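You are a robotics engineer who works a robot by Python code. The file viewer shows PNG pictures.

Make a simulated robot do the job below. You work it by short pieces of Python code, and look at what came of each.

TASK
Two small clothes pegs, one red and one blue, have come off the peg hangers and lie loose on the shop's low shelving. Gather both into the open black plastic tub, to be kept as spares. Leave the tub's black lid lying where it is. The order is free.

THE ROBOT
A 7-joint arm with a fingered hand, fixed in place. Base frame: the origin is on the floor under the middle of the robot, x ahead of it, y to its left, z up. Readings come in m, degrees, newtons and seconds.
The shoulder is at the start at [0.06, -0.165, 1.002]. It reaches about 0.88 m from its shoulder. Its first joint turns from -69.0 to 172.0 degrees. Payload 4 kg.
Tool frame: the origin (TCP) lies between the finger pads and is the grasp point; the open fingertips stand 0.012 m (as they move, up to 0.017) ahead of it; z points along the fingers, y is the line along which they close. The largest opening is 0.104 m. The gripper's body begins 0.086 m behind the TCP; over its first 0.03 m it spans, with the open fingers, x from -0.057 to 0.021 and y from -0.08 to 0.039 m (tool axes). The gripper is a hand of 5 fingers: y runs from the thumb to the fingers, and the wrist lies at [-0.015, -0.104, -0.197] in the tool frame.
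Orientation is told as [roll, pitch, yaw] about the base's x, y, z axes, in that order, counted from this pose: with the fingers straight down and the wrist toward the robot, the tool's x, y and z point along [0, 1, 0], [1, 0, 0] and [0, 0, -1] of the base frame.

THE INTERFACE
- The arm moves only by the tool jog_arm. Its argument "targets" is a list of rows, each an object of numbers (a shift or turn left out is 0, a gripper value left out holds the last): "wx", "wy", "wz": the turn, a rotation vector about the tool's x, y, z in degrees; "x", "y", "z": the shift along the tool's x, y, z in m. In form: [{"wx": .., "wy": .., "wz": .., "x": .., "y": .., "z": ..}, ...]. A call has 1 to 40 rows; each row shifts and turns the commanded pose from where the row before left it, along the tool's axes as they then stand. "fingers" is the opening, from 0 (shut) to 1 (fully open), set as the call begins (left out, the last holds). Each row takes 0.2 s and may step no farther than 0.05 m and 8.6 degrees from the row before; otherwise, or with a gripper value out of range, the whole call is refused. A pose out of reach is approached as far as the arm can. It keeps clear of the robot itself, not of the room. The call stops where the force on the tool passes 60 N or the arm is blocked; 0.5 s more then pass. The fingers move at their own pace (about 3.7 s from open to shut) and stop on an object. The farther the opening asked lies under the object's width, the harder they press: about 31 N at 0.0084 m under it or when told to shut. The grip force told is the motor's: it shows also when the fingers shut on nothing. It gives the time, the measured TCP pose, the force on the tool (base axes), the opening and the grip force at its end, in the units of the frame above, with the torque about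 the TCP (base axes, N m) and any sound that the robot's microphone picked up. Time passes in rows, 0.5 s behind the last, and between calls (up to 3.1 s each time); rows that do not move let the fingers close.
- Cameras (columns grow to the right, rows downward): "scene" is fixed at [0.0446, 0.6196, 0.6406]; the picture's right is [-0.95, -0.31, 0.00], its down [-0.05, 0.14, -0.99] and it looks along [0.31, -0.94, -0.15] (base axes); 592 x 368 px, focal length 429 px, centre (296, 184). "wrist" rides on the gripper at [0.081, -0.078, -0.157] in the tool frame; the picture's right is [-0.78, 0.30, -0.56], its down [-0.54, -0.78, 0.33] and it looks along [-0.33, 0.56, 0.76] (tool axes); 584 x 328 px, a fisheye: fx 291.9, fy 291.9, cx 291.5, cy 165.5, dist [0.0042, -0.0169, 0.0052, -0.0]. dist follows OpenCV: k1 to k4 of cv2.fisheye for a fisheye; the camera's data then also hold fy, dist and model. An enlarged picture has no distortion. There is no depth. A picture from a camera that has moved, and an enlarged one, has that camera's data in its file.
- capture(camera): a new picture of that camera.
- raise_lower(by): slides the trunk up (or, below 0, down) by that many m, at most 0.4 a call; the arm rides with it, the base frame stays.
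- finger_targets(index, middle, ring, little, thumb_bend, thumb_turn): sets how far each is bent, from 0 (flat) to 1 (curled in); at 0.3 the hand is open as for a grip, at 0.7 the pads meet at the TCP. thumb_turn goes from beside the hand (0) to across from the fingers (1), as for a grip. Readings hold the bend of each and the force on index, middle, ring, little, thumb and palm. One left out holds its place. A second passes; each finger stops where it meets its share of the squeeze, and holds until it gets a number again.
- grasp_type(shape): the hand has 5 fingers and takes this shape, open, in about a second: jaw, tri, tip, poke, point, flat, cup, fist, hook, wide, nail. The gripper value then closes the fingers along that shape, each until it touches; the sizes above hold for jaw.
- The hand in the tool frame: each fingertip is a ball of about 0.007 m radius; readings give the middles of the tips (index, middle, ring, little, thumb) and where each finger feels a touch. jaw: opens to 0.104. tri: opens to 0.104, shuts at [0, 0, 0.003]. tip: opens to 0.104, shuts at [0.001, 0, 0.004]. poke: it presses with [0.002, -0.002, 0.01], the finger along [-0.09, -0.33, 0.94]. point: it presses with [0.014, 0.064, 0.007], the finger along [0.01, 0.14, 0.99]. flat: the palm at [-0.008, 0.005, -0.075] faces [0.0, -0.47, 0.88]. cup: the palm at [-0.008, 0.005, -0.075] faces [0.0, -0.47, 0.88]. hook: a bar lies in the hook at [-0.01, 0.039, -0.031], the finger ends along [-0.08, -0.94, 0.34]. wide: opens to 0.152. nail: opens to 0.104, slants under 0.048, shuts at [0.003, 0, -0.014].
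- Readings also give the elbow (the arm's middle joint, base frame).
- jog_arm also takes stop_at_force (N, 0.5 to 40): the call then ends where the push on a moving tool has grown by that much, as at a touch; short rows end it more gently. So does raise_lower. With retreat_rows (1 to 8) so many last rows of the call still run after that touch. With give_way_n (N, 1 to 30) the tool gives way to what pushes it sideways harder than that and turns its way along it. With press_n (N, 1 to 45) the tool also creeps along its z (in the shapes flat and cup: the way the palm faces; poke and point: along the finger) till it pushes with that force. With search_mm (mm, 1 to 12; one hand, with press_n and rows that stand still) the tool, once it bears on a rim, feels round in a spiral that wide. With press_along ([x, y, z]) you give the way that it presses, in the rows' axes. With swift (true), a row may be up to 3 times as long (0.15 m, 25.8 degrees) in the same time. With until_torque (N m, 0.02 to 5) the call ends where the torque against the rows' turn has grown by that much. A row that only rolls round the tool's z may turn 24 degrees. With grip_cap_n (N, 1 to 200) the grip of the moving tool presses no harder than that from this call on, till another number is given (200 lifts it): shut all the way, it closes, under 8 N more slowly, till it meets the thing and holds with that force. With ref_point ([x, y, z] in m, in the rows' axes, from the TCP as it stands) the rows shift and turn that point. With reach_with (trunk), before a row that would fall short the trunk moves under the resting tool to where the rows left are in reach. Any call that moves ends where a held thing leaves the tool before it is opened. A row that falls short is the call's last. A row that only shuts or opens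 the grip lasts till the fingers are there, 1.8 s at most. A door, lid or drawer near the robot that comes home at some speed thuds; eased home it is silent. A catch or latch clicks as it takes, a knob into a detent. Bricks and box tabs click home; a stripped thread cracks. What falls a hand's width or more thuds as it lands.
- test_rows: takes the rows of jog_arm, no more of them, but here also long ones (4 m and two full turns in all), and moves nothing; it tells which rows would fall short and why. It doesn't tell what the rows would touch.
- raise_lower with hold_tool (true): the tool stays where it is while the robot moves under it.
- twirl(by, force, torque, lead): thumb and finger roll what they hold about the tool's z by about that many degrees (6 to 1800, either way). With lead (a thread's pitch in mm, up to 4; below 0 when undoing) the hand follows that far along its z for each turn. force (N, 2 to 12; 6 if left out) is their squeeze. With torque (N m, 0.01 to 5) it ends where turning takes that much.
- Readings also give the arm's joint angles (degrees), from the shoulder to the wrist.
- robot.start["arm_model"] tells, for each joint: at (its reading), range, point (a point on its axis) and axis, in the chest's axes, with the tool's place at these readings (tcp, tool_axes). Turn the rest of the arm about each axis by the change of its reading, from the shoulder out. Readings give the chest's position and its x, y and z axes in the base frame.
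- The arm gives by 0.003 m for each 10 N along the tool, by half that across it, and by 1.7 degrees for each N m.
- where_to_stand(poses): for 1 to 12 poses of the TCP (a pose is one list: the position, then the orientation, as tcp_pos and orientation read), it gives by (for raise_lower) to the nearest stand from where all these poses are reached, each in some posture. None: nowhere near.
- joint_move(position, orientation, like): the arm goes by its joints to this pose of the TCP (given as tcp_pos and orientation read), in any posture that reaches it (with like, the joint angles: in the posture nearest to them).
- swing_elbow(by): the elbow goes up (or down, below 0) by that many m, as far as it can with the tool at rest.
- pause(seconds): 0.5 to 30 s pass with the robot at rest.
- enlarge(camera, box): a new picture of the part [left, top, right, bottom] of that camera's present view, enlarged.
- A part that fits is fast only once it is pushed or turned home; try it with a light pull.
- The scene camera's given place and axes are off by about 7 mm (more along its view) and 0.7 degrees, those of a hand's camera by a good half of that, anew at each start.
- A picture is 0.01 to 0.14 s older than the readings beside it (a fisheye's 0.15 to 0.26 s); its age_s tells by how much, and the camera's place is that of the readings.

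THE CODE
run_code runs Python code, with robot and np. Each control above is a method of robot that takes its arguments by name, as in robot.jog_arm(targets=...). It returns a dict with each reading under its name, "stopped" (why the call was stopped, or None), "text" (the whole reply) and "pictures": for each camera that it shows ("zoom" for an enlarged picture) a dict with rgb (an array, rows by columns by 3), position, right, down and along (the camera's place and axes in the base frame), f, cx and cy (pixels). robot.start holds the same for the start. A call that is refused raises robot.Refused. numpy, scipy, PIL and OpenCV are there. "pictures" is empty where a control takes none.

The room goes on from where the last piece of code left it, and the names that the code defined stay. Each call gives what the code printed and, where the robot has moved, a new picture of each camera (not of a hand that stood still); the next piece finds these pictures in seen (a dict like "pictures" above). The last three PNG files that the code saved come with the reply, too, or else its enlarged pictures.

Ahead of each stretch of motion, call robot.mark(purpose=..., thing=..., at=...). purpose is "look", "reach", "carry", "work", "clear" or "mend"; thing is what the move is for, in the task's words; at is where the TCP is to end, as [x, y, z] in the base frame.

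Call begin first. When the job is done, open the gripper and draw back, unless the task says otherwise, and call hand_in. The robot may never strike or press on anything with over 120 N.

Request:
begin()

```text
The code runs in /workdir/runs/start0.
time: 0.0
tcp_pos: [0.3104, 0.0385, 0.6138]
orientation: [0.1, 0.0, 0.0]
ft_force: [-0.2, -0.6, 0.7]
ft_torque: [0.04, -0.03, 0.04]
width: 0.1036
finger_force: 0.1
shape: jaw
bend: [0.3, 0.3, 0.3, 0.3, 0.3, 0.97]
finger forces: [0.0, 0.0, 0.0, 0.0, 0.1, 0.0]
fingertips: [[0.0059, 0.0569, 0.0035], [-0.0106, 0.0594, 0.0037], [-0.0277, 0.0596, 0.0001], [-0.0434, 0.0563, -0.0189], [-0.0005, -0.0594, 0.0016]]
joint angles: [-19.1, -2.5, -42.5, 132.0, -35.4, -86.0, 28.3]
elbow: [-0.0364, -0.1328, 0.6755]
trunk travel left (down, up): [-0.497, 0.413]
chest position: [-0.0009, -0.0011, 1.0024]
chest axes: [[1.0, -0.0002, -0.0003], [0.0002, 1.0, 0.0009], [0.0003, -0.0009, 1.0]]
at 0 s; pictures: scene, wrist
```

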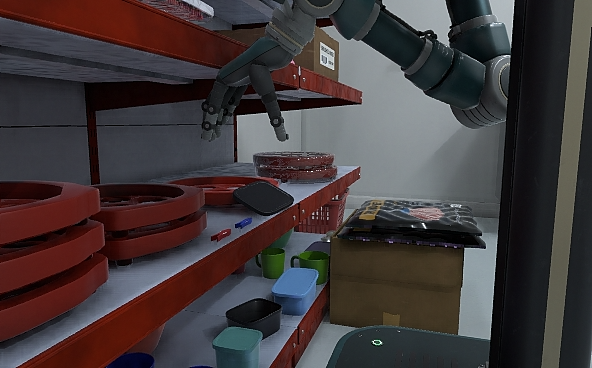

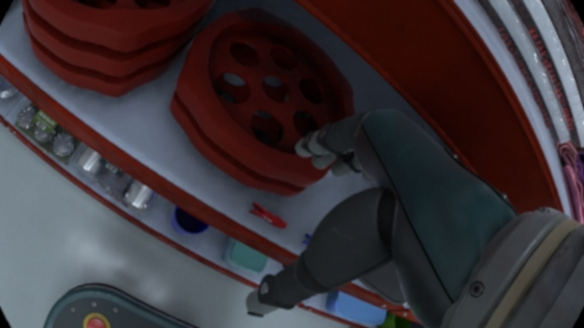

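```python
import numpy as np
from PIL import Image
s=robot.start
for k,v in s.items():
    if k not in('pictures','text'): print(k,v)
for k,p in s['pictures'].items():
    print(k,{a:b for a,b in p.items() if a!='rgb'})
z1=robot.enlarge(camera='scene',box=[180,170,310,260])
z2=robot.enlarge(camera='scene',box=[190,240,350,368])
z3=robot.enlarge(camera='wrist',box=[200,160,400,328])
for i,z in enumerate([z1,z2,z3]):
    p=z['pictures']['zoom']; print({a:b for a,b in p.items() if a!='rgb'},p['rgb'].shape)
```

```text
stopped None
time 0.0
tcp_pos [0.3104, 0.0385, 0.6138]
orientation [0.1, 0.0, 0.0]
ft_force [-0.2, -0.6, 0.7]
ft_torque [0.04, -0.03, 0.04]
width 0.1036
finger_force 0.1
shape jaw
bend [0.3, 0.3, 0.3, 0.3, 0.3, 0.97]
finger forces [0.0, 0.0, 0.0, 0.0, 0.1, 0.0]
fingertips [[0.0059, 0.0569, 0.0035], [-0.0106, 0.0594, 0.0037], [-0.0277, 0.0596, 0.0001], [-0.0434, 0.0563, -0.0189], [-0.0005, -0.0594, 0.0016]]
joint angles [-19.1, -2.5, -42.5, 132.0, -35.4, -86.0, 28.3]
elbow [-0.0364, -0.1328, 0.6755]
trunk travel left (down, up) [-0.497, 0.413]
chest position [-0.0009, -0.0011, 1.0024]
chest axes [[1.0, -0.0002, -0.0003], [0.0002, 1.0, 0.0009], [0.0003, -0.0009, 1.0]]
arm_model {'at': [-19.15, -2.49, -42.51, 132.0, -35.45, -85.98, 28.27], 'range': [[-66.0, 170.0], [-23.0, 147.0], [-147.0, 147.0], [2.0, 144.0], [-164.0, 164.0], [-115.0, 115.0], [-172.0, 172.0]], 'point': [[0.0597, -0.0941, 0.0], [0.0597, -0.1641, 0.0001], [0.0263, -0.1598, -0.0962], [-0.0375, -0.1361, -0.3252], [0.0433, -0.078, -0.2937], [0.2051, 0.0249, -0.1909], [0.2382, 0.0249, -0.2349]], 'axis': [[0.0, -1.0, 0.0009], [-0.9448, 0.0003, 0.3278], [-0.3275, 0.0426, -0.9439], [0.6279, -0.7367, -0.2511], [0.7438, 0.473, 0.4722], [0.3787, -0.8804, 0.2855], [0.6016, -0.0003, -0.7988]], 'slides': [False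, False, False, False, False, False, False], 'tcp': [0.3095, 0.0398, -0.3882], 'tool_axes': [[-0.0004, 1.0, -0.0006], [1.0, 0.0004, -0.0003], [-0.0003, -0.0006, -1.0]]}
scene {'position': array([0.0446, 0.6196, 0.6406]), 'right': array([-0.9506, -0.3105,  0.    ]), 'down': array([-0.0465,  0.1423, -0.9887]), 'along': array([ 0.307 , -0.9399, -0.1497]), 'f': 429.3, 'cx': 296.0, 'cy': 184.0, 'age_s': 0.099}
wrist {'position': array([0.2323, 0.1201, 0.772 ]), 'right': array([ 0.2971, -0.7757,  0.5567]), 'down': array([-0.7763, -0.5358, -0.3322]), 'along': array([ 0.556 , -0.3334, -0.7614]), 'f': 291.9, 'cx': 291.5, 'cy': 165.5, 'fy': 291.9, 'dist': array([ 0.0042, -0.0169,  0.0052, -0.    ]), 'model': 'fisheye', 'age_s': 0.252}
{'position': array([0.0446, 0.6196, 0.6406]), 'right': array([-0.9506, -0.3105,  0.    ]), 'down': array([-0.0465,  0.1423, -0.9887]), 'along': array([ 0.307 , -0.9399, -0.1497]), 'f': 1755.5, 'cx': 504.5, 'cy': 57.2, 'age_s': 0.099} (368, 592, 3)
{'position': array([0.0446, 0.6196, 0.6406]), 'right': array([-0.9506, -0.3105,  0.    ]), 'down': array([-0.0465,  0.1423, -0.9887]), 'along': array([ 0.307 , -0.9399, -0.1497]), 'f': 1234.3, 'cx': 370.8, 'cy': -161.0, 'age_s': 0.099} (368, 592, 3)
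{'position': array([0.2323, 0.1201, 0.772 ]), 'right': array([ 0.2971, -0.7757,  0.5567]), 'down': array([-0.7763, -0.5358, -0.3322]), 'along': array([ 0.556 , -0.3334, -0.7614]), 'f': 725.4, 'cx': 264.5, 'cy': 59.9, 'age_s': 0.252} (584, 584, 3)
at 0 s; pictures: 002_zoom.png, 003_zoom.png, 004_zoom.png
```

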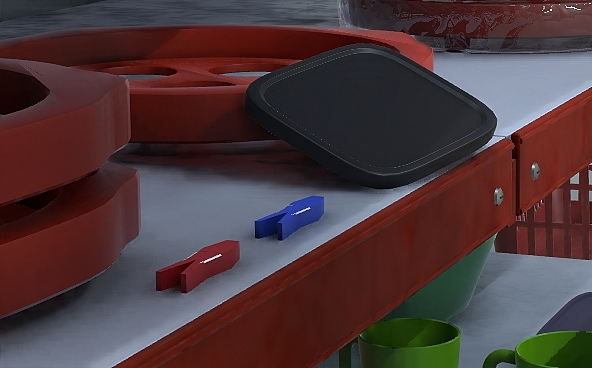

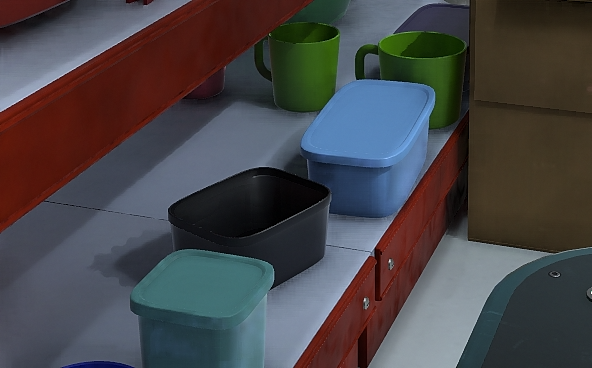

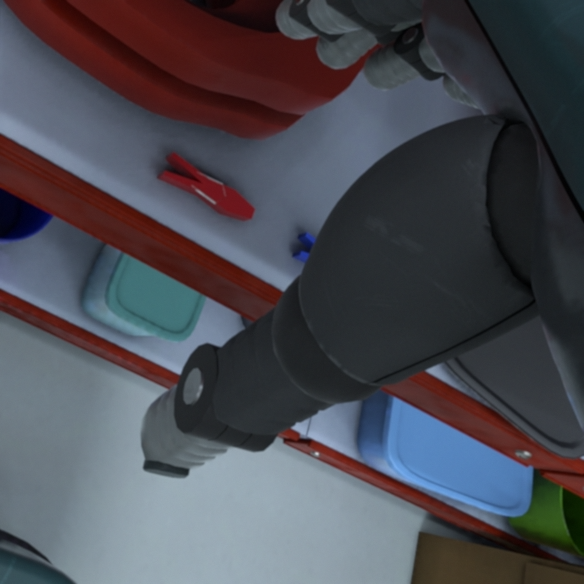

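```python
import cv2
from scipy.spatial.transform import Rotation as Rot
def ray(p,u,v):
    if p.get('model')=='fisheye':
        K=np.array([[p['f'],0,p['cx']],[0,p['fy'],p['cy']],[0,0,1.]])
        x,y=cv2.fisheye.undistortPoints(np.array([[[u,v]]],float),K,np.array(p['dist'],float))[0,0]
    else:
        x=(u-p['cx'])/p['f']; y=(v-p['cy'])/p['f']
    d=np.array(p['right'])*x+np.array(p['down'])*y+np.array(p['along'])
    return np.array(p['position']),d/np.linalg.norm(d)
def proj(p,P):
    d=np.array(P,float)-p['position']
    c=np.array([d@p['right'],d@p['down'],d@p['along']])
    if p.get('model')=='fisheye':
        r=np.hypot(c[0],c[1]); th=np.arctan2(r,c[2]); k=p['dist']
        td=th*(1+k[0]*th**2+k[1]*th**4+k[2]*th**6+k[3]*th**8)
        return np.array([p['cx']+p['f']*td*c[0]/r,p['cy']+p['fy']*td*c[1]/r])
    return np.array([p['cx']+p['f']*c[0]/c[2],p['cy']+p['f']*c[1]/c[2]])
def tri(*rays):
    A=np.zeros((3,3));b=np.zeros(3)
    for o,d in rays:
        M=np.eye(3)-np.outer(d,d);A+=M;b+=M@o
    P=np.linalg.solve(A,b)
    return P,[np.linalg.norm(np.cross(P-o,d)) for o,d in rays]
def onpl(r,val,ax=2):
    o,d=r; return o+d*(val-o[ax])/d[ax]
def zoom(cam,box):
    return robot.enlarge(camera=cam,box=box)['pictures']['zoom']
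np.set_printoptions(precision=4,suppress=True)
S0=s['pictures']['scene'];W0=s['pictures']['wrist']
a1=zoom('scene',[200,210,260,248])
a2=zoom('wrist',[245,190,320,255])
a3=zoom('scene',[215,288,295,342])
```

```text
at 0 s; pictures: 005_zoom.png, 006_zoom.png, 007_zoom.png
```

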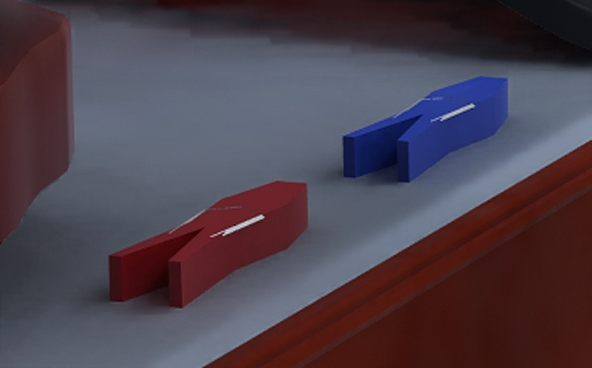

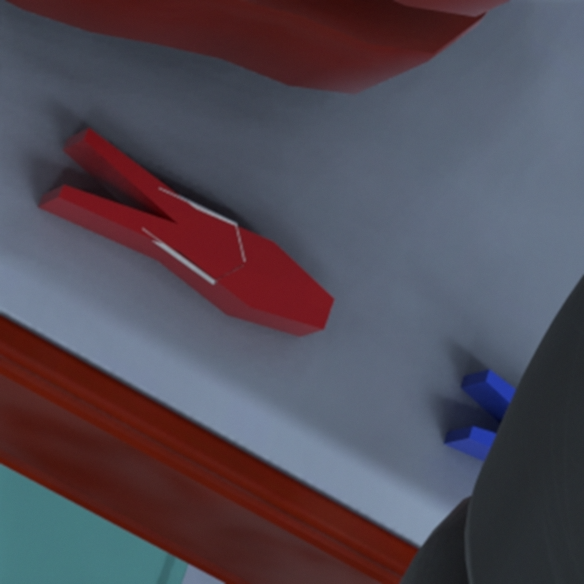

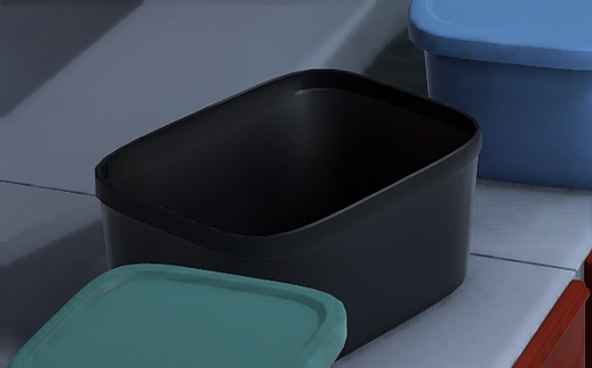

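```python
for n,pa,pb in [('r back top',(115,255),(89,129)),('r back bot',(116,301),(66,149)),('r front top',(175,262),(64,186)),('r front bot',(176,307),(40,206)),('r nose',(292,182),(329,313)),('r nose fr',(307,183),(324,329)),('b back top',(349,136),(489,372)),('b back bot',(349,177),(463,383)),('b front top',(403,141),(472,429)),('b front bot',(403,182),(446,438))]:
    print(n,*tri(ray(a1,*pa),ray(a2,*pb)))
b1=zoom('wrist',[150,130,440,328])
b2=zoom('scene',[0,0,380,236])
b3=zoom('scene',[90,150,440,368])
```

```text
r back top [0.3897 0.008  0.4485] [np.float64(0.0018250932213403368), np.float64(0.001825093221340388)]
r back bot [0.389  0.0078 0.4402] [np.float64(0.0026347851635024704), np.float64(0.002634785163502453)]
r front top [0.3784 0.008  0.4483] [np.float64(0.0017230347562970916), np.float64(0.0017230347562970125)]
r front bot [0.3774 0.008  0.4403] [np.float64(0.00260272193961541), np.float64(0.002602721939615556)]
r nose [ 0.3836 -0.0468  0.4483] [np.float64(0.0021335318464548313), np.float64(0.002133531846454937)]
r nose fr [ 0.3805 -0.0468  0.4483] [np.float64(0.0021927331715236487), np.float64(0.002192733171523752)]
b back top [ 0.3896 -0.0822  0.4481] [np.float64(0.0019168567419236837), np.float64(0.001916856741923642)]
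b back bot [ 0.3894 -0.0824  0.44  ] [np.float64(0.002410594622253028), np.float64(0.0024105946222530723)]
b front top [ 0.3783 -0.0821  0.4481] [np.float64(0.001931567975351772), np.float64(0.001931567975351867)]
b front bot [ 0.3781 -0.0822  0.4401] [np.float64(0.0023014066807501257), np.float64(0.0023014066807500876)]
at 0 s; pictures: 008_zoom.png, 009_zoom.png, 010_zoom.png
```

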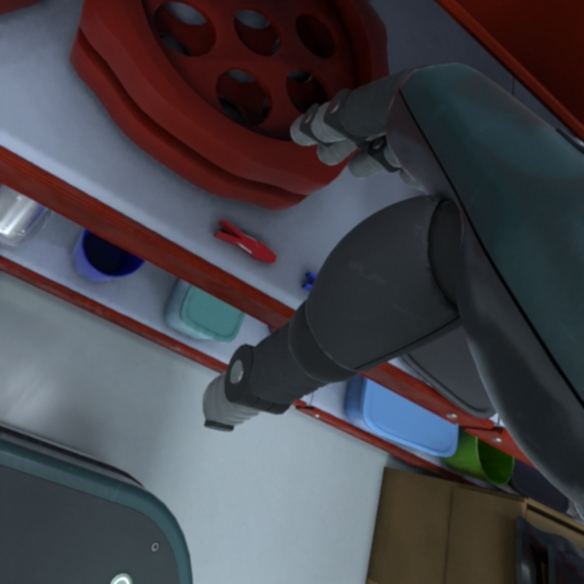

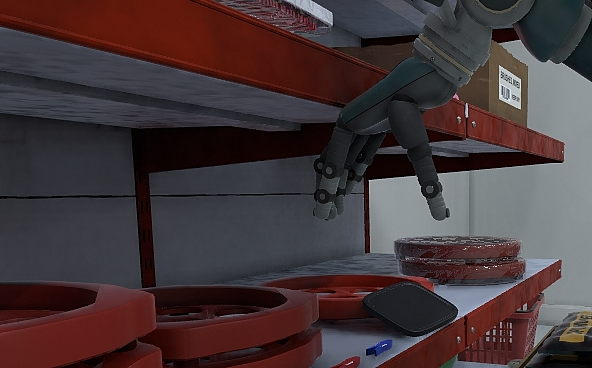

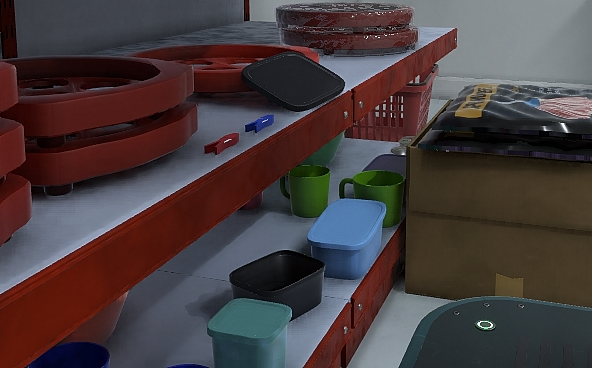

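```python
c1=zoom('wrist',[215,225,305,315])
c2=zoom('scene',[200,310,320,368])
c3=zoom('wrist',[280,255,400,328])
```

```text
at 0 s; pictures: 011_zoom.png, 012_zoom.png, 013_zoom.png
```

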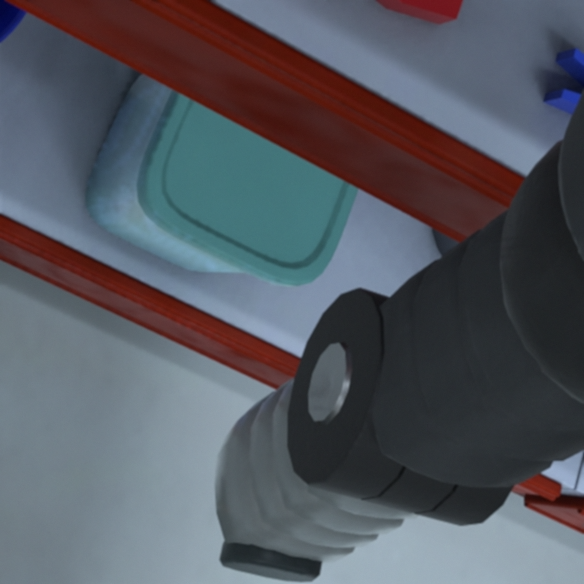

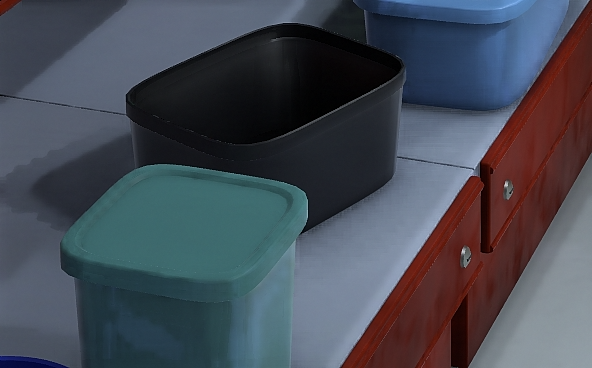

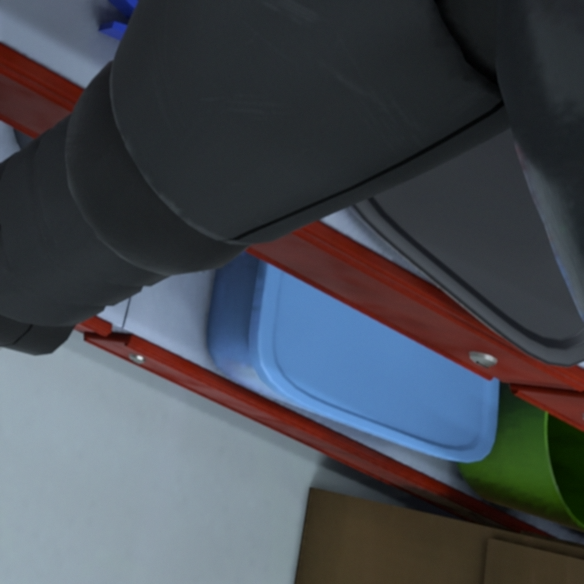

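```python
Z1=z1['pictures']['zoom'];Z2=z2['pictures']['zoom'];Z3=z3['pictures']['zoom']
print('low screw',*tri(ray(c2,508,190),ray(c3,137,358)))
print('low seam end',*tri(ray(c2,475,169),ray(c3,123,329)))
print('mid screw',*tri(ray(Z1,499,196),ray(c3,483,358)))
def plane(p,a,b):
    o,d1=ray(p,*a);_,d2=ray(p,*b);n=np.cross(d1,d2);n/=np.linalg.norm(n);return n,n@o
def line(pl1,pl2,ys=(0.1,0,-0.1,-0.2)):
    for y in ys:
        print('  ',np.linalg.solve(np.array([pl1[0],pl2[0],[0,1,0]]),[pl1[1],pl2[1],y]))
print('mid top edge (grey/red)'); line(plane(a1,(203,367),(591,140)),plane(a2,(0,313),(420,547)))
print('low top edge'); line(plane(c2,(341,367),(472,177)),plane(c1,(0,213),(300,357)))
print('mid bottom edge'); line(plane(Z2,(0,232),(313,0)),plane(c1,(5,0),(459,240)))
for z in (0.13,0.14,0.15,0.16,0.17,0.18,0.19,0.2,.21,.22):
    print(z,[onpl(ray(a3,*q),z)[:2] for q in [(96,170),(255,239),(479,125),(325,69)]], onpl(ray(a3,465,282),z)[:2], onpl(ray(a3,340,357),z)[:2])
```

```text
low screw [ 0.3528 -0.3929  0.0873] [np.float64(0.0030301932684583875), np.float64(0.0030301932684583303)]
low seam end [ 0.3593 -0.3562  0.116 ] [np.float64(0.003139115885314748), np.float64(0.0031391158853147907)]
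mid screw [ 0.3512 -0.3162  0.4112] [np.float64(0.0022999954742313855), np.float64(0.0022999954742315494)]
mid top edge (grey/red)
   [0.3533 0.1    0.4448]
   [0.3538 0.     0.4441]
   [ 0.3542 -0.1     0.4435]
   [ 0.3546 -0.2     0.4428]
low top edge
   [0.3541 0.1    0.1313]
   [0.3544 0.     0.1299]
   [ 0.3547 -0.1     0.1285]
   [ 0.3549 -0.2     0.1271]
mid bottom edge
   [0.3463 0.1    0.3978]
   [0.3467 0.     0.3973]
   [ 0.3471 -0.1     0.3967]
   [ 0.3476 -0.2     0.3961]
0.13 [array([ 0.5577, -0.3479]), array([ 0.4749, -0.3146]), array([ 0.4293, -0.4327]), array([ 0.51  , -0.4641])] [ 0.3894 -0.3078] [ 0.4117 -0.2448]
0.14 [array([ 0.5476, -0.3289]), array([ 0.4665, -0.2963]), array([ 0.4218, -0.4121]), array([ 0.5009, -0.4429])] [ 0.3826 -0.2897] [ 0.4045 -0.2279]
0.15 [array([ 0.5376, -0.31  ]), array([ 0.458, -0.278]), array([ 0.4143, -0.3915]), array([ 0.4918, -0.4217])] [ 0.3759 -0.2715] [ 0.3973 -0.2109]
0.16 [array([ 0.5275, -0.291 ]), array([ 0.4496, -0.2597]), array([ 0.4067, -0.3709]), array([ 0.4827, -0.4004])] [ 0.3691 -0.2533] [ 0.3901 -0.194 ]
0.17 [array([ 0.5175, -0.2721]), array([ 0.4412, -0.2414]), array([ 0.3992, -0.3503]), array([ 0.4735, -0.3792])] [ 0.3624 -0.2352] [ 0.3829 -0.1771]
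0.18 [array([ 0.5074, -0.2531]), array([ 0.4328, -0.2231]), array([ 0.3917, -0.3296]), array([ 0.4644, -0.358 ])] [ 0.3556 -0.217 ] [ 0.3758 -0.1602]
0.19 [array([ 0.4974, -0.2342]), array([ 0.4243, -0.2048]), array([ 0.3841, -0.309 ]), array([ 0.4553, -0.3368])] [ 0.3488 -0.1989] [ 0.3686 -0.1432]
0.2 [array([ 0.4873, -0.2153]), array([ 0.4159, -0.1865]), array([ 0.3766, -0.2884]), array([ 0.4462, -0.3155])] [ 0.3421 -0.1807] [ 0.3614 -0.1263]
0.21 [array([ 0.4773, -0.1963]), array([ 0.4075, -0.1682]), array([ 0.369 , -0.2678]), array([ 0.4371, -0.2943])] [ 0.3353 -0.1625] [ 0.3542 -0.1094]
0.22 [array([ 0.4672, -0.1774]), array([ 0.399 , -0.1499]), array([ 0.3615, -0.2472]), array([ 0.428 , -0.2731])] [ 0.3286 -0.1444] [ 0.347  -0.0924]
at 0 s; pictures: none, as the robot has not moved
```

```python
d1=zoom('wrist',[160,0,380,220])
d2=zoom('scene',[85,170,245,270])
d3=zoom('wrist',[300,0,584,260])
```

```text
at 0 s; pictures: 014_zoom.png, 015_zoom.png, 016_zoom.png
```

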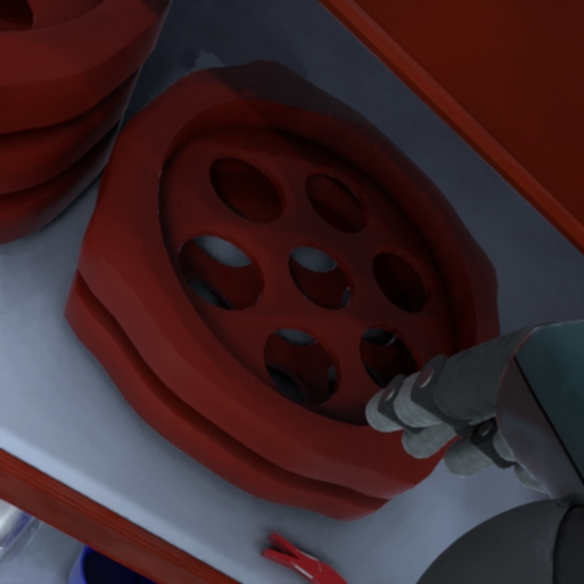

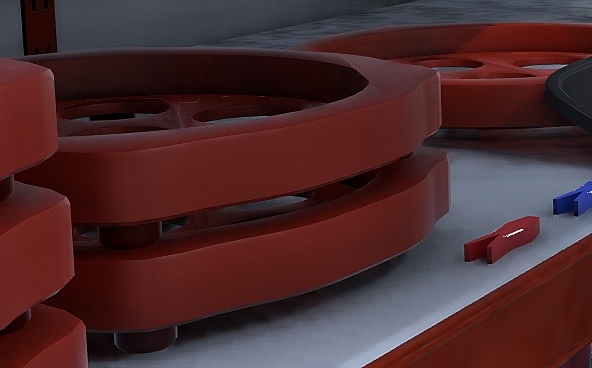

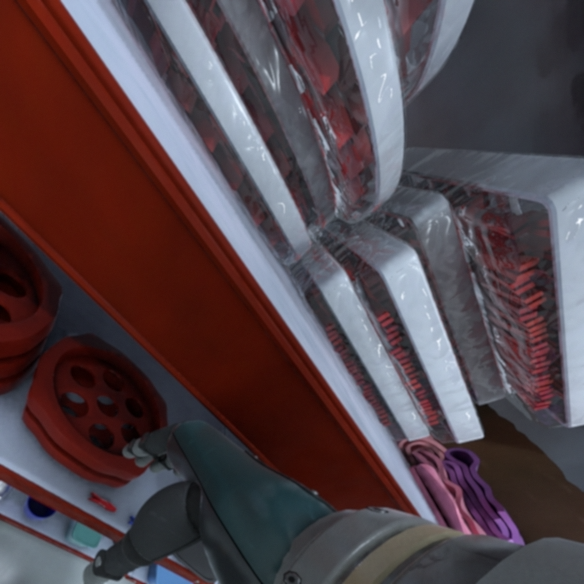

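```python
print('upper bottom edge'); line(plane(b2,(0,31),(340,106)),plane(d3,(0,212),(260,461)),ys=(.2,.1,0,-.1))
print('upper top edge'); line(plane(b2,(222,0),(388,72)),plane(d3,(60,0),(420,516)),ys=(.2,.1,0,-.1))
print('tray low corner',*tri(ray(d2,449,211),ray(d1,348,521)))
print('tray up corner bot',*tri(ray(d2,440,127),ray(d1,385,499)))
print('tray up corner top',*tri(ray(d2,440,71),ray(d1,410,482)))
print('tray left corner bot',*tri(ray(d2,115,333),ray(d1,66,315)))
print('tray left up corner bot',*tri(ray(d2,105,222),ray(d1,79,270)))
for q in [(66,315),(120,392),(180,450),(250,494),(320,514),(348,521),(378,510),(390,499)]:
    print('low',q,onpl(ray(d1,*q),0.45))
for q in [(79,270),(140,355),(200,420),(280,470),(350,491),(385,499),(420,485),(445,455)]:
    print('up',q,onpl(ray(d1,*q),0.485))
print('box',onpl(ray(S0,330,323),0),onpl(ray(S0,458,336),0))
for z in (.2,.25,.3):
  print('base',z,onpl(ray(S0,335,345),z),onpl(ray(S0,377,342),z),onpl(ray(W0,100,283),z))
print('blue nose',onpl(ray(a1,493,77),0.4483),onpl(ray(a1,292,182),0.4483))
for z in (0.4483,0.450,0.4465):
  print(z,[onpl(ray(a1,*q),z) for q in [(115,255),(175,262),(292,182),(349,136),(403,141),(493,77)]])
```

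```text
upper bottom edge
   [0.3465 0.2    0.7119]
   [0.3463 0.1    0.7124]
   [0.3461 0.     0.7129]
   [ 0.3459 -0.1     0.7134]
upper top edge
   [0.3404 0.2    0.7617]
   [0.3446 0.1    0.7616]
   [0.3488 0.     0.7615]
   [ 0.3531 -0.1     0.7615]
tray low corner [ 0.4208 -0.032   0.4513] [np.float64(0.0022547524323645847), np.float64(0.0022547524323646363)]
tray up corner bot [ 0.4225 -0.0296  0.4924] [np.float64(0.002538737120354957), np.float64(0.0025387371203547896)]
tray up corner top [ 0.4207 -0.0261  0.5203] [np.float64(0.0014106307273564303), np.float64(0.0014106307273564907)]
tray left corner bot [0.4394 0.1671 0.4503] [np.float64(0.006877298440446423), np.float64(0.006877298440446508)]
tray left up corner bot [0.4388 0.1697 0.4921] [np.float64(0.006750646830258146), np.float64(0.00675064683025832)]
low (66, 315) [0.4323 0.1636 0.45  ]
low (120, 392) [0.4105 0.1195 0.45  ]
low (180, 450) [0.3999 0.0771 0.45  ]
low (250, 494) [0.3995 0.0308 0.45  ]
low (320, 514) [ 0.4128 -0.014   0.45  ]
low (348, 521) [ 0.4192 -0.0332  0.45  ]
low (378, 510) [ 0.4381 -0.0507  0.45  ]
low (390, 499) [ 0.4505 -0.0566  0.45  ]
up (79, 270) [0.4364 0.1672 0.485 ]
up (140, 355) [0.4147 0.1217 0.485 ]
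up (200, 420) [0.402  0.0806 0.485 ]
up (280, 470) [0.4028 0.0313 0.485 ]
up (350, 491) [ 0.4161 -0.0113  0.485 ]
up (385, 499) [ 0.4248 -0.0342  0.485 ]
up (420, 485) [ 0.4478 -0.0542  0.485 ]
up (445, 455) [ 0.4794 -0.0658  0.485 ]
box [ 0.34   -0.6327  0.    ] [-0.0428 -0.6708  0.    ]
base 0.2 [ 0.2166 -0.1547  0.2   ] [ 0.1394 -0.1921  0.2   ] [0.1973 0.1354 0.2   ]
base 0.25 [ 0.1971 -0.0669  0.25  ] [ 0.1287 -0.1     0.25  ] [0.2003 0.134  0.25  ]
base 0.3 [0.1776 0.021  0.3   ] [ 0.1179 -0.0078  0.3   ] [0.2034 0.1327 0.3   ]
blue nose [ 0.3859 -0.1362  0.4483] [ 0.3862 -0.0474  0.4483]
0.4483 [array([0.3925, 0.0067, 0.4483]), array([0.3806, 0.0074, 0.4483]), array([ 0.3862, -0.0474,  0.4483]), array([ 0.3917, -0.0822,  0.4483]), array([ 0.3802, -0.0818,  0.4483]), array([ 0.3859, -0.1362,  0.4483])]
0.45 [array([0.3894, 0.0121, 0.45  ]), array([0.3776, 0.0128, 0.45  ]), array([ 0.3832, -0.0415,  0.45  ]), array([ 0.3887, -0.076 ,  0.45  ]), array([ 0.3772, -0.0756,  0.45  ]), array([ 0.3829, -0.1295,  0.45  ])]
0.4465 [array([0.3958, 0.0009, 0.4465]), array([0.3838, 0.0017, 0.4465]), array([ 0.3894, -0.0536,  0.4465]), array([ 0.395 , -0.0887,  0.4465]), array([ 0.3834, -0.0884,  0.4465]), array([ 0.3891, -0.1432,  0.4465])]
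at 0 s; pictures: none, as the robot has not moved
```

```python
R0=np.array([[0,1,0],[1,0,0],[0,0,-1.]]).T
def RM(o): return Rot.from_euler('xyz',o,degrees=True).as_matrix()@R0
from scipy.interpolate import PchipInterpolator, CubicSpline
def path(wps,step=0.025,astep=5.,n=None,ease=True):
    w=np.array(wps,float)
    d=np.r_[0,np.cumsum(np.maximum(np.linalg.norm(np.diff(w[:,:3],axis=0),axis=1)/step,np.linalg.norm(np.diff(w[:,3:],axis=0),axis=1)/astep))]
    f=PchipInterpolator(d,w)
    if n is None: n=int(np.ceil(d[-1]*(1.25 if ease else 1)))
    t=np.linspace(0,1,n+1)
    if ease: t=0.5*t+0.5*(3*t*t-2*t**3)
    return f(t*d[-1])
def rows(P):
    out=[]
    for a,b in zip(P[:-1],P[1:]):
        Ra,Rb=RM(a[3:]),RM(b[3:])
        t=Ra.T@(b[:3]-a[:3]); w=Rot.from_matrix(Ra.T@Rb).as_rotvec(degrees=True)
        out.append(dict(x=float(t[0]),y=float(t[1]),z=float(t[2]),wx=float(w[0]),wy=float(w[1]),wz=float(w[2])))
    return out
def pose(r): return np.r_[r['tcp_pos'],r['orientation']]
def show(r):
    print({k:v for k,v in r.items() if k not in('pictures','text','arm_model','chest axes')})
print('lid',[onpl(ray(Z1,*q),0.44) for q in [(385,188),(480,152)]])
print('flat tray',[onpl(ray(Z1,*q),0.45) for q in [(140,143),(260,140)]])
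print(robot.where_to_stand(poses=[[0.384,-0.11,0.445,0,0,0],[0.384,-0.03,0.445,0,-15,-15],[0.29,-0.2,0.46,0,-5,-5],[0.29,-0.25,0.3,0,-25,-20],[0.46,-0.28,0.135,0,-20,-20]])['text'])
cur=pose(s)
P=np.array([cur,[0.384,-0.11,0.445,0,0,0],[0.29,-0.2,0.46,0,-5,-5],[0.29,-0.25,0.3,0,-25,-20],[0.46,-0.28,0.21,0,-25,-20],[0.46,-0.28,0.135,0,-20,-20]])
print(robot.test_rows(targets=rows(P))['text'])
```

```text
lid [array([ 0.3753, -0.196 ,  0.44  ]), array([ 0.3585, -0.2969,  0.44  ])]
flat tray [array([ 0.5279, -0.2163,  0.45  ]), array([ 0.469 , -0.2444,  0.45  ])]
by: None
would fall short: row 4, 5 (row 4: joint 7 at its end (1 is at the shoulder); short by 0.05 m and 0.0 degrees; the last pose is in reach with the trunk moved by -0.2 m; with reach_with the robot looks for a place from which the rows are in reach)
fingertips at the last pose, as now bent (base frame): [[0.513, -0.293, 0.153], [0.509, -0.31, 0.152], [0.502, -0.325, 0.156], [0.489, -0.336, 0.173], [0.408, -0.261, 0.114]]
at 0 s; pictures: scene, wrist
```

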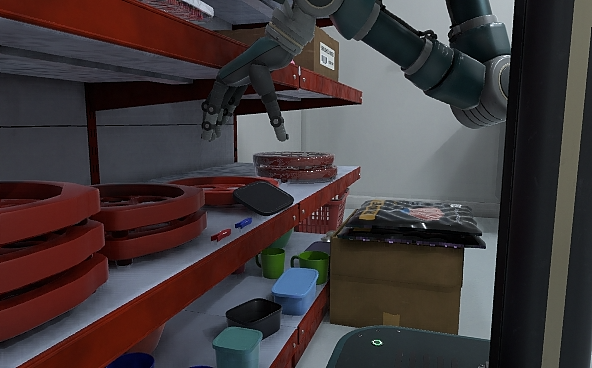

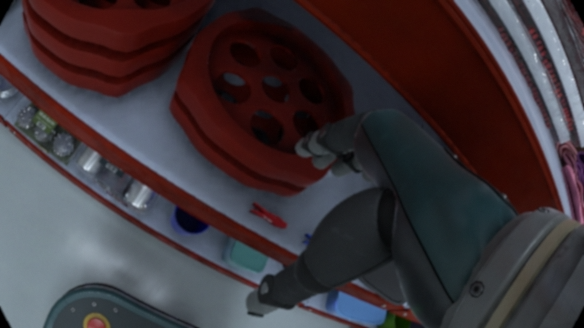

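```python
am=s['arm_model']
def fk(q,cz=1.0024):
    T=np.eye(4);pts=[]
    for i in range(7):
        p=np.array(am['point'][i]);a=np.array(am['axis'][i]);a/=np.linalg.norm(a)
        pts.append(T[:3,:3]@p+T[:3,3])
        R=Rot.from_rotvec(a*np.radians(q[i]-am['at'][i])).as_matrix()
        M=np.eye(4);M[:3,:3]=R;M[:3,3]=p-R@p;T=T@M
    c=np.array([-0.0009,-0.0011,cz])*[0,0,1]
    return T[:3,:3]@am['tcp']+T[:3,3]+c,T[:3,:3]@np.array(am['tool_axes']).T,np.array(pts)+c
from scipy.optimize import least_squares
lo,hi=np.array(am['range']).T
def ik(ps,q0,cz):
    Rt=RM(ps[3:])
    def f(q):
        p,R,_=fk(q,cz)
        return np.r_[(p-ps[:3])*100,Rot.from_matrix(R.T@Rt).as_rotvec()*20,(q-q0)*0.002]
    r=least_squares(f,np.clip(q0,lo+.1,hi-.1),bounds=(lo,hi))
    return r.x,np.linalg.norm(r.fun[:6])
T={'pick':[0.384,-0.11,0.445,0,0,0],'pickr':[0.384,-0.03,0.445,0,-15,-15],'back':[0.29,-0.2,0.46,0,-5,-5],'down':[0.29,-0.25,0.3,0,-25,-20],'down2':[0.30,-0.28,0.3,0,-10,-10],'down3':[0.30,-0.28,0.24,0,-15,0],'over':[0.46,-0.28,0.21,0,-25,-20],'in':[0.46,-0.28,0.135,0,-20,-20],'in0':[0.46,-0.28,0.135,0,-20,0]}
for k,v in T.items(): print(k,robot.where_to_stand(poses=[v])['text'])
for cz in (1.0,0.87,0.8):
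    q=np.array(s['joint angles']);print(cz)
    for k in ['pick','back','down2','over','in']:
        q,e=ik(np.array(T[k],float),q,cz);print('  ',k,q.round(0),round(e,2),fk(q,cz)[2][3],fk(q,cz)[2][5])
```

```text
pick by: 0.0
pickr by: 0.0
back by: 0.0
down by: -0.1
down2 by: -0.1
down3 by: -0.1
over by: -0.2
in by: -0.3
in0 by: -0.3
1.0
   pick [-15.  18. -22. 108.  -9. -54.  32.] 0.0 [-0.009  -0.2596  0.6804] [ 0.2795 -0.125   0.6423]
   back [-39.  23.  -8. 119. -12. -39.  38.] 0.0 [-0.1234 -0.2962  0.745 ] [ 0.1679 -0.2043  0.6474]
   down2 [-27.  12.   2.  76. -18.  -4.  36.] 0.0 [-0.0705 -0.238   0.6941] [ 0.1624 -0.2709  0.4761]
   over [17.  4. 26.  7. -6. 33. -2.] 3.14 [ 0.1772 -0.1994  0.6823] [ 0.2879 -0.2327  0.3832]
   in [18.  4. 29.  7. -7. 24. -4.] 8.87 [ 0.1797 -0.2     0.6833] [ 0.2926 -0.2338  0.3851]
0.87
   pick [-14.  14. -16. 129.  -4. -77.  22.] 0.0 [-0.0022 -0.2427  0.5445] [ 0.2795 -0.125   0.6423]
   back [-43.  21.   1. 142.   0. -59.  24.] 0.0 [-0.1417 -0.284   0.6229] [ 0.1679 -0.2043  0.6474]
   down2 [-39.  18.   5. 108.  -2. -24.  25.] 0.0 [-0.1302 -0.2685  0.6073] [ 0.1624 -0.2709  0.4761]
   over [ -6.  -5.  22.  66. -12.   4.   9.] 0.0 [ 0.0429 -0.1416  0.5306] [ 0.2876 -0.2332  0.3446]
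   in [  6.  -2.  26.  38. -12.  14.   5.] 0.0 [ 0.1106 -0.1637  0.5333] [ 0.2992 -0.2374  0.2846]
0.8
   pick [ -9.  10. -14. 138.  -3. -92.  17.] 0.0 [ 0.0291 -0.2185  0.4652] [ 0.2795 -0.125   0.6423]
   back [-35.  17.  14. 144.  21. -69.  10.] 4.82 [-0.1095 -0.2672  0.523 ] [ 0.1965 -0.2415  0.6151]
   down2 [-42.   9.  15. 122.  14. -35.   5.] 0.0 [-0.1489 -0.2249  0.5377] [ 0.1624 -0.2709  0.4761]
   over [-12.  -7.  20.  85.  -1. -10.  -2.] 0.0 [ 0.0086 -0.1306  0.465 ] [ 0.2876 -0.2332  0.3446]
   in [-5. -4. 21. 67. -1. -3. -2.] 0.0 [ 0.047  -0.1458  0.4602] [ 0.2992 -0.2374  0.2846]
at 0 s; pictures: scene, wrist
```

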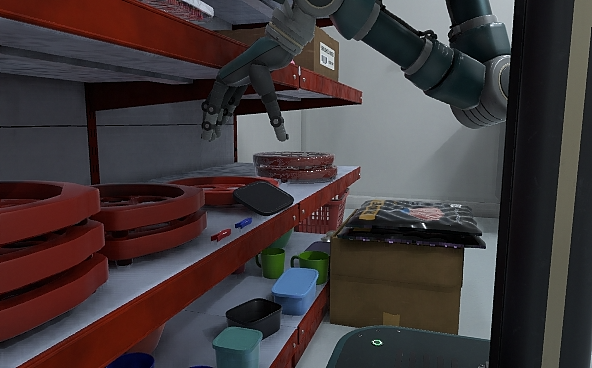

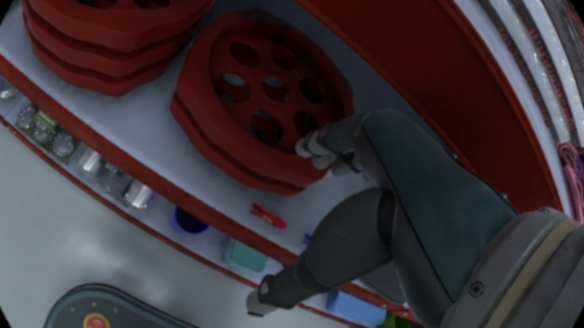

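```python
robot.mark(purpose='reach',thing='blue clothes peg',at=[0.384,-0.11,0.445])
r=robot.grasp_type(shape='nail'); show(r)
r=robot.raise_lower(by=-0.13); show(r)
```

```text
{'stopped': None, 'time': 0.9, 'tcp_pos': [0.3104, 0.0387, 0.6139], 'orientation': [0.1, 0.0, 0.0], 'ft_force': [1.0, -0.1, -0.3], 'ft_torque': [0.0, -0.03, 0.04], 'width': 0.1035, 'finger_force': 0.1, 'shape': 'nail', 'bend': [0.31, 0.9, 0.92, 0.92, 0.3, 0.97], 'finger forces': [0.0, 0.1, 0.0, 0.0, 0.0, 0.1], 'fingertips': [[0.001, 0.0575, 0.0033], [-0.0084, -0.0037, -0.0418], [-0.0251, -0.0076, -0.0492], [-0.0362, -0.0101, -0.0549], [-0.0005, -0.0594, 0.0016]], 'joint angles': [-19.2, -2.5, -42.5, 132.0, -35.5, -86.0, 28.3], 'elbow': [-0.0364, -0.1328, 0.6755], 'trunk travel left (down, up)': [-0.497, 0.413], 'chest position': [-0.001, -0.0011, 1.0024]}
{'stopped': None, 'time': 3.0, 'tcp_pos': [0.309, 0.0391, 0.4847], 'orientation': [0.1, 0.0, 0.0], 'ft_force': [-0.4, -0.3, 0.8], 'ft_torque': [-0.02, -0.02, 0.03], 'width': 0.1039, 'finger_force': 0.1, 'shape': 'nail', 'bend': [0.3, 0.93, 0.95, 0.96, 0.3, 0.97], 'finger forces': [0.0, 0.1, 0.1, 0.1, 0.0, 0.0], 'fingertips': [[-0.0004, 0.0586, 0.0013], [-0.0087, -0.0039, -0.047], [-0.0246, -0.0066, -0.055], [-0.0376, -0.0085, -0.0627], [0.0, -0.0603, 0.0019]], 'joint angles': [-19.1, -2.5, -42.6, 132.2, -35.4, -86.2, 28.2], 'elbow': [-0.0366, -0.1376, 0.5452], 'trunk travel left (down, up)': [-0.367, 0.543], 'chest position': [0.0004, -0.0012, 0.8715]}
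at 3 s; pictures: scene, wrist
```

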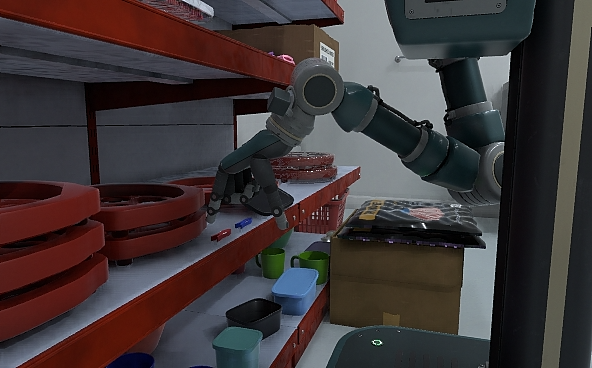

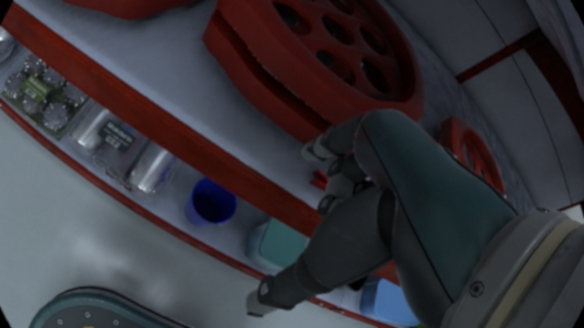

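```python
from PIL import ImageDraw
def tipsW(r):
    ps=pose(r);return (RM(ps[3:])@np.array(r['fingertips']).T).T+ps[:3]
def over(p,pts,name,rad=None,lines=(),sc=1.6):
    im=Image.fromarray(p['rgb']); im=im.resize((int(im.width*sc),int(im.height*sc)),Image.LANCZOS)
    im=Image.fromarray((255*(np.array(im)/255.)**0.7).astype(np.uint8))
    d=ImageDraw.Draw(im)
    for P in pts:
        u,v=proj(p,P)*sc
        rr=2 if rad is None else sc*p['f']*rad/((np.array(P)-p['position'])@p['along'])
        d.ellipse([u-rr,v-rr,u+rr,v+rr],outline=(255,255,0))
    for L in lines:
        d.line([tuple(proj(p,P)*sc) for P in L],fill=(0,255,0))
    im.save(name)
r1=r
e1=zoom('scene',[190,150,310,245]); e2=zoom('wrist',[230,110,400,328]); e3=zoom('wrist',[230,200,400,328])
over(e1,tipsW(r),'o1.png',0.007); over(e2,tipsW(r),'o2.png',0.007,sc=1.0);over(e3,[],'o3.png',sc=1.0)
```

```text
at 3 s; pictures: o1.png, o2.png, o3.png
```

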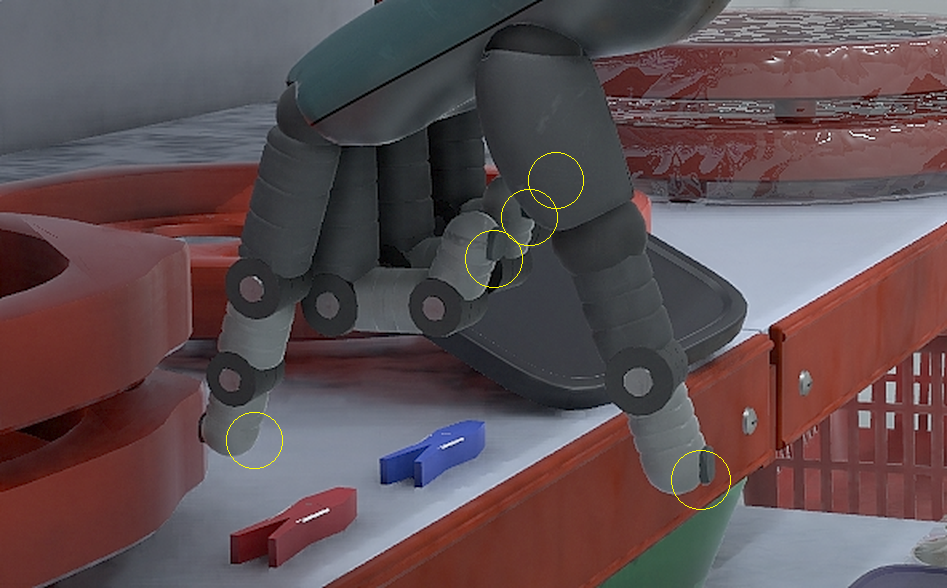

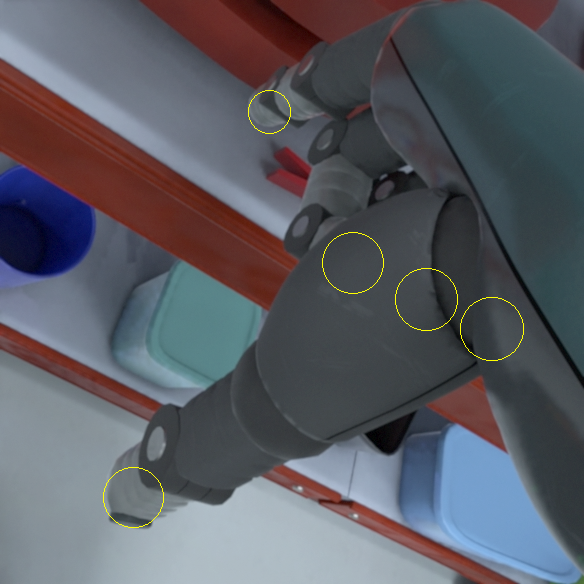

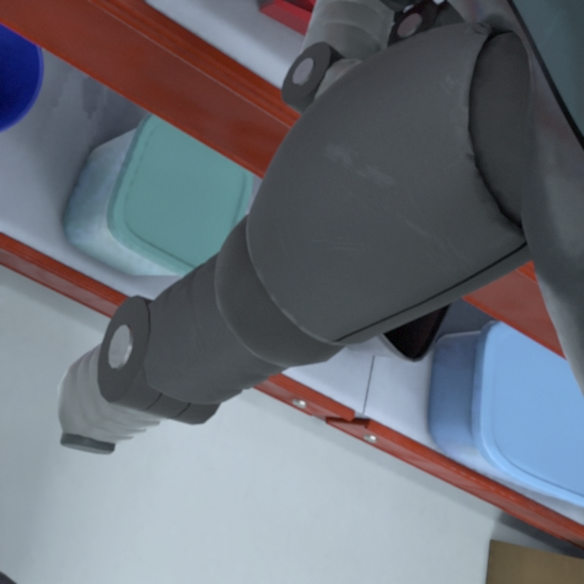

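```python
ps0=pose(s);ps1=pose(r1)
obs=[] # (name,pic,kind,pose,uv,sigma in native px)
for n,pa,pb in [('rbt',(115,255),(89,129)),('rft',(175,262),(64,186)),('rn',(292,182),(329,313)),('rnf',(307,183),(324,329)),('bbt',(349,136),(489,372)),('bft',(403,141),(472,429)),('bbb',(349,177),(463,383)),('bfb',(403,182),(446,438))]:
    obs+= [(n,a1,None,pa,.5),(n,a2,ps0,pb,.5)]
obs+=[('scr1',c2,None,(508,190),.5),('scr1',c3,ps0,(137,358),.5),('scr1',e3,ps1,(370,437),.5),
('scr0',c2,None,(465,257),.5),('scr0',e3,ps1,(300,403),.5),
('seam',c2,None,(475,169),.7),('seam',c3,ps0,(123,329),.7),('seam',e3,ps1,(363,414),.7),
('mscr',Z1,None,(499,196),.5),('mscr',c3,ps0,(483,358),.5),
('rbt',e2,ps1,(285,146),.6),('rft',e2,ps1,(279,171),.6)]
t1=tipsW(r1)
known=[(t1[0],e1,None,(230/1.6,427/1.6),.6),(t1[4],e1,None,(675/1.6,463/1.6),.6),(t1[0],e2,ps1,(267,111),1.5),(t1[4],e2,ps1,(134,494),1.5)]
def corr(p,ps,x):
    q=dict(p)
    if ps is None: dt=x[0:3];dR=Rot.from_rotvec(x[3:6]).as_matrix()
    else:
        R=RM(ps[3:]);dt=R@x[6:9];dR=Rot.from_rotvec(R@x[9:12]).as_matrix()
    q['position']=p['position']+dt
    for k in('right','down','along'): q[k]=dR@p[k]
    return q
def BA():
    names=sorted({o[0] for o in obs})
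    P0=np.array([tri(*[ray(o[1],*o[3]) for o in obs if o[0]==n])[0] for n in names])
    sg=np.r_[[.005]*3,[np.radians(.5)]*3,[.003]*3,[np.radians(.3)]*3]
    def f(x):
        P=dict(zip(names,x[12:].reshape(-1,3)));res=[x[:12]/sg]
        for n,p,ps,uv,sig in obs+known:
            X=P[n] if isinstance(n,str) else n
            res.append((proj(corr(p,ps,x),X)-uv)/(p['f']/(429 if ps is None else 292))/sig)
        return np.concatenate(res)
    o=least_squares(f,np.r_[np.zeros(12),P0.ravel()],x_scale=0.01)
    sd=np.sqrt(np.diag(np.linalg.inv(o.jac.T@o.jac)))
    print('cost',o.cost,o.x[:12])
    for i,n in enumerate(names): print(n,o.x[12+3*i:15+3*i],sd[12+3*i:15+3*i])
    return o.x[:12],dict(zip(names,o.x[12:].reshape(-1,3)))
X,PT=BA()
zt=PT['bbt'][2]
print('blue nose',onpl(ray(corr(a1,None,X),493,77),zt))
print('tub corner',tri(ray(corr(a3,None,X),479,125),ray(corr(e3,ps1,X),418,361)))
A2=corr(a2,ps0,X)
for q in [(92,127),(63,190),(160,189),(143,230),(237,224),(214,282),(275,242),(232,290),(334,299),(324,329)]: print(q,onpl(ray(A2,*q),zt))
```

```text
cost 5.944817388756152 [-0.0041  0.0026 -0.0021  0.      0.0017 -0.0035 -0.0017 -0.0006  0.0009
  0.0007  0.0037  0.0023]
bbb [ 0.3868 -0.0851  0.4362] [0.0015 0.0021 0.0017]
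bbt [ 0.3872 -0.0849  0.4444] [0.0015 0.0021 0.0017]
bfb [ 0.3755 -0.085   0.4362] [0.0014 0.0021 0.0017]
bft [ 0.3758 -0.0849  0.4443] [0.0014 0.0021 0.0017]
mscr [ 0.3479 -0.3203  0.4066] [0.0022 0.0054 0.0032]
rbt [0.3877 0.0064 0.4452] [0.0012 0.0014 0.0013]
rft [0.3763 0.0058 0.4447] [0.0012 0.0014 0.0013]
rn [ 0.3812 -0.0494  0.4446] [0.0013 0.0018 0.0015]
rnf [ 0.3781 -0.0494  0.4446] [0.0013 0.0018 0.0015]
scr0 [ 0.3489 -0.3232  0.0814] [0.0029 0.0072 0.0068]
scr1 [ 0.3487 -0.3961  0.0812] [0.003  0.0078 0.0068]
seam [ 0.3551 -0.3592  0.1101] [0.003  0.0074 0.0066]
blue nose [ 0.3808 -0.1392  0.4444]
tub corner (array([ 0.3902, -0.3481,  0.1677]), [np.float64(0.00033595039488683136), np.float64(0.00033595039488692677)])
(92, 127) [0.3887 0.0053 0.4444]
(63, 190) [0.376  0.0057 0.4444]
(160, 189) [ 0.3852 -0.0106  0.4444]
(143, 230) [ 0.3771 -0.0105  0.4444]
(237, 224) [ 0.387  -0.0265  0.4444]
(214, 282) [ 0.3754 -0.0263  0.4444]
(275, 242) [ 0.3878 -0.0347  0.4444]
(232, 290) [ 0.3758 -0.0301  0.4444]
(334, 299) [ 0.3841 -0.0495  0.4444]
(324, 329) [ 0.3782 -0.0495  0.4444]
at 3 s; pictures: none, as the robot has not moved
```

```python
cur=pose(r)
P=path([cur,[0.325,-0.04,0.483,0,0,0],[0.36,-0.098,0.474,0,0,0],[0.381,-0.113,0.462,0,0,0]],n=13)
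robot.mark(purpose='reach',thing='blue clothes peg',at=[0.381,-0.113,0.44])
r=robot.jog_arm(targets=rows(P),fingers=0.24); show(r)
r2=r;ps2=pose(r)
f1=zoom('scene',[200,165,300,250]); f2=zoom('wrist',[220,140,360,280])
over(corr(f1,None,X),tipsW(r)[[0,4]],'o1.png',0.007); over(corr(f2,ps2,X),tipsW(r)[[0,4]],'o2.png',0.007,sc=1.0)
```

```text
{'stopped': None, 'time': 6.5, 'tcp_pos': [0.382, -0.1127, 0.4614], 'orientation': [0.1, 0.1, 0.0], 'ft_force': [-0.6, -0.7, 0.0], 'ft_torque': [0.01, -0.03, -0.01], 'width': 0.0247, 'finger_force': 0.0, 'shape': 'nail', 'bend': [0.71, 0.93, 0.95, 0.96, 0.5, 1.0], 'finger forces': [0.0, 0.1, 0.0, 0.1, 0.0, 0.0], 'fingertips': [[0.0024, 0.0207, -0.014], [-0.0087, -0.0039, -0.047], [-0.0246, -0.0066, -0.055], [-0.0361, -0.0081, -0.0609], [0.002, -0.0197, -0.0145]], 'joint angles': [-10.9, 21.9, -21.1, 131.7, -2.0, -80.3, 30.3], 'elbow': [0.0184, -0.2868, 0.5545], "joints allow a turn about the tool's z of": [70.0, -260.0], 'trunk travel left (down, up)': [-0.367, 0.543], 'chest position': [0.0003, -0.0017, 0.8726]}
at 7 s; pictures: scene, wrist, o1.png, o2.png
```

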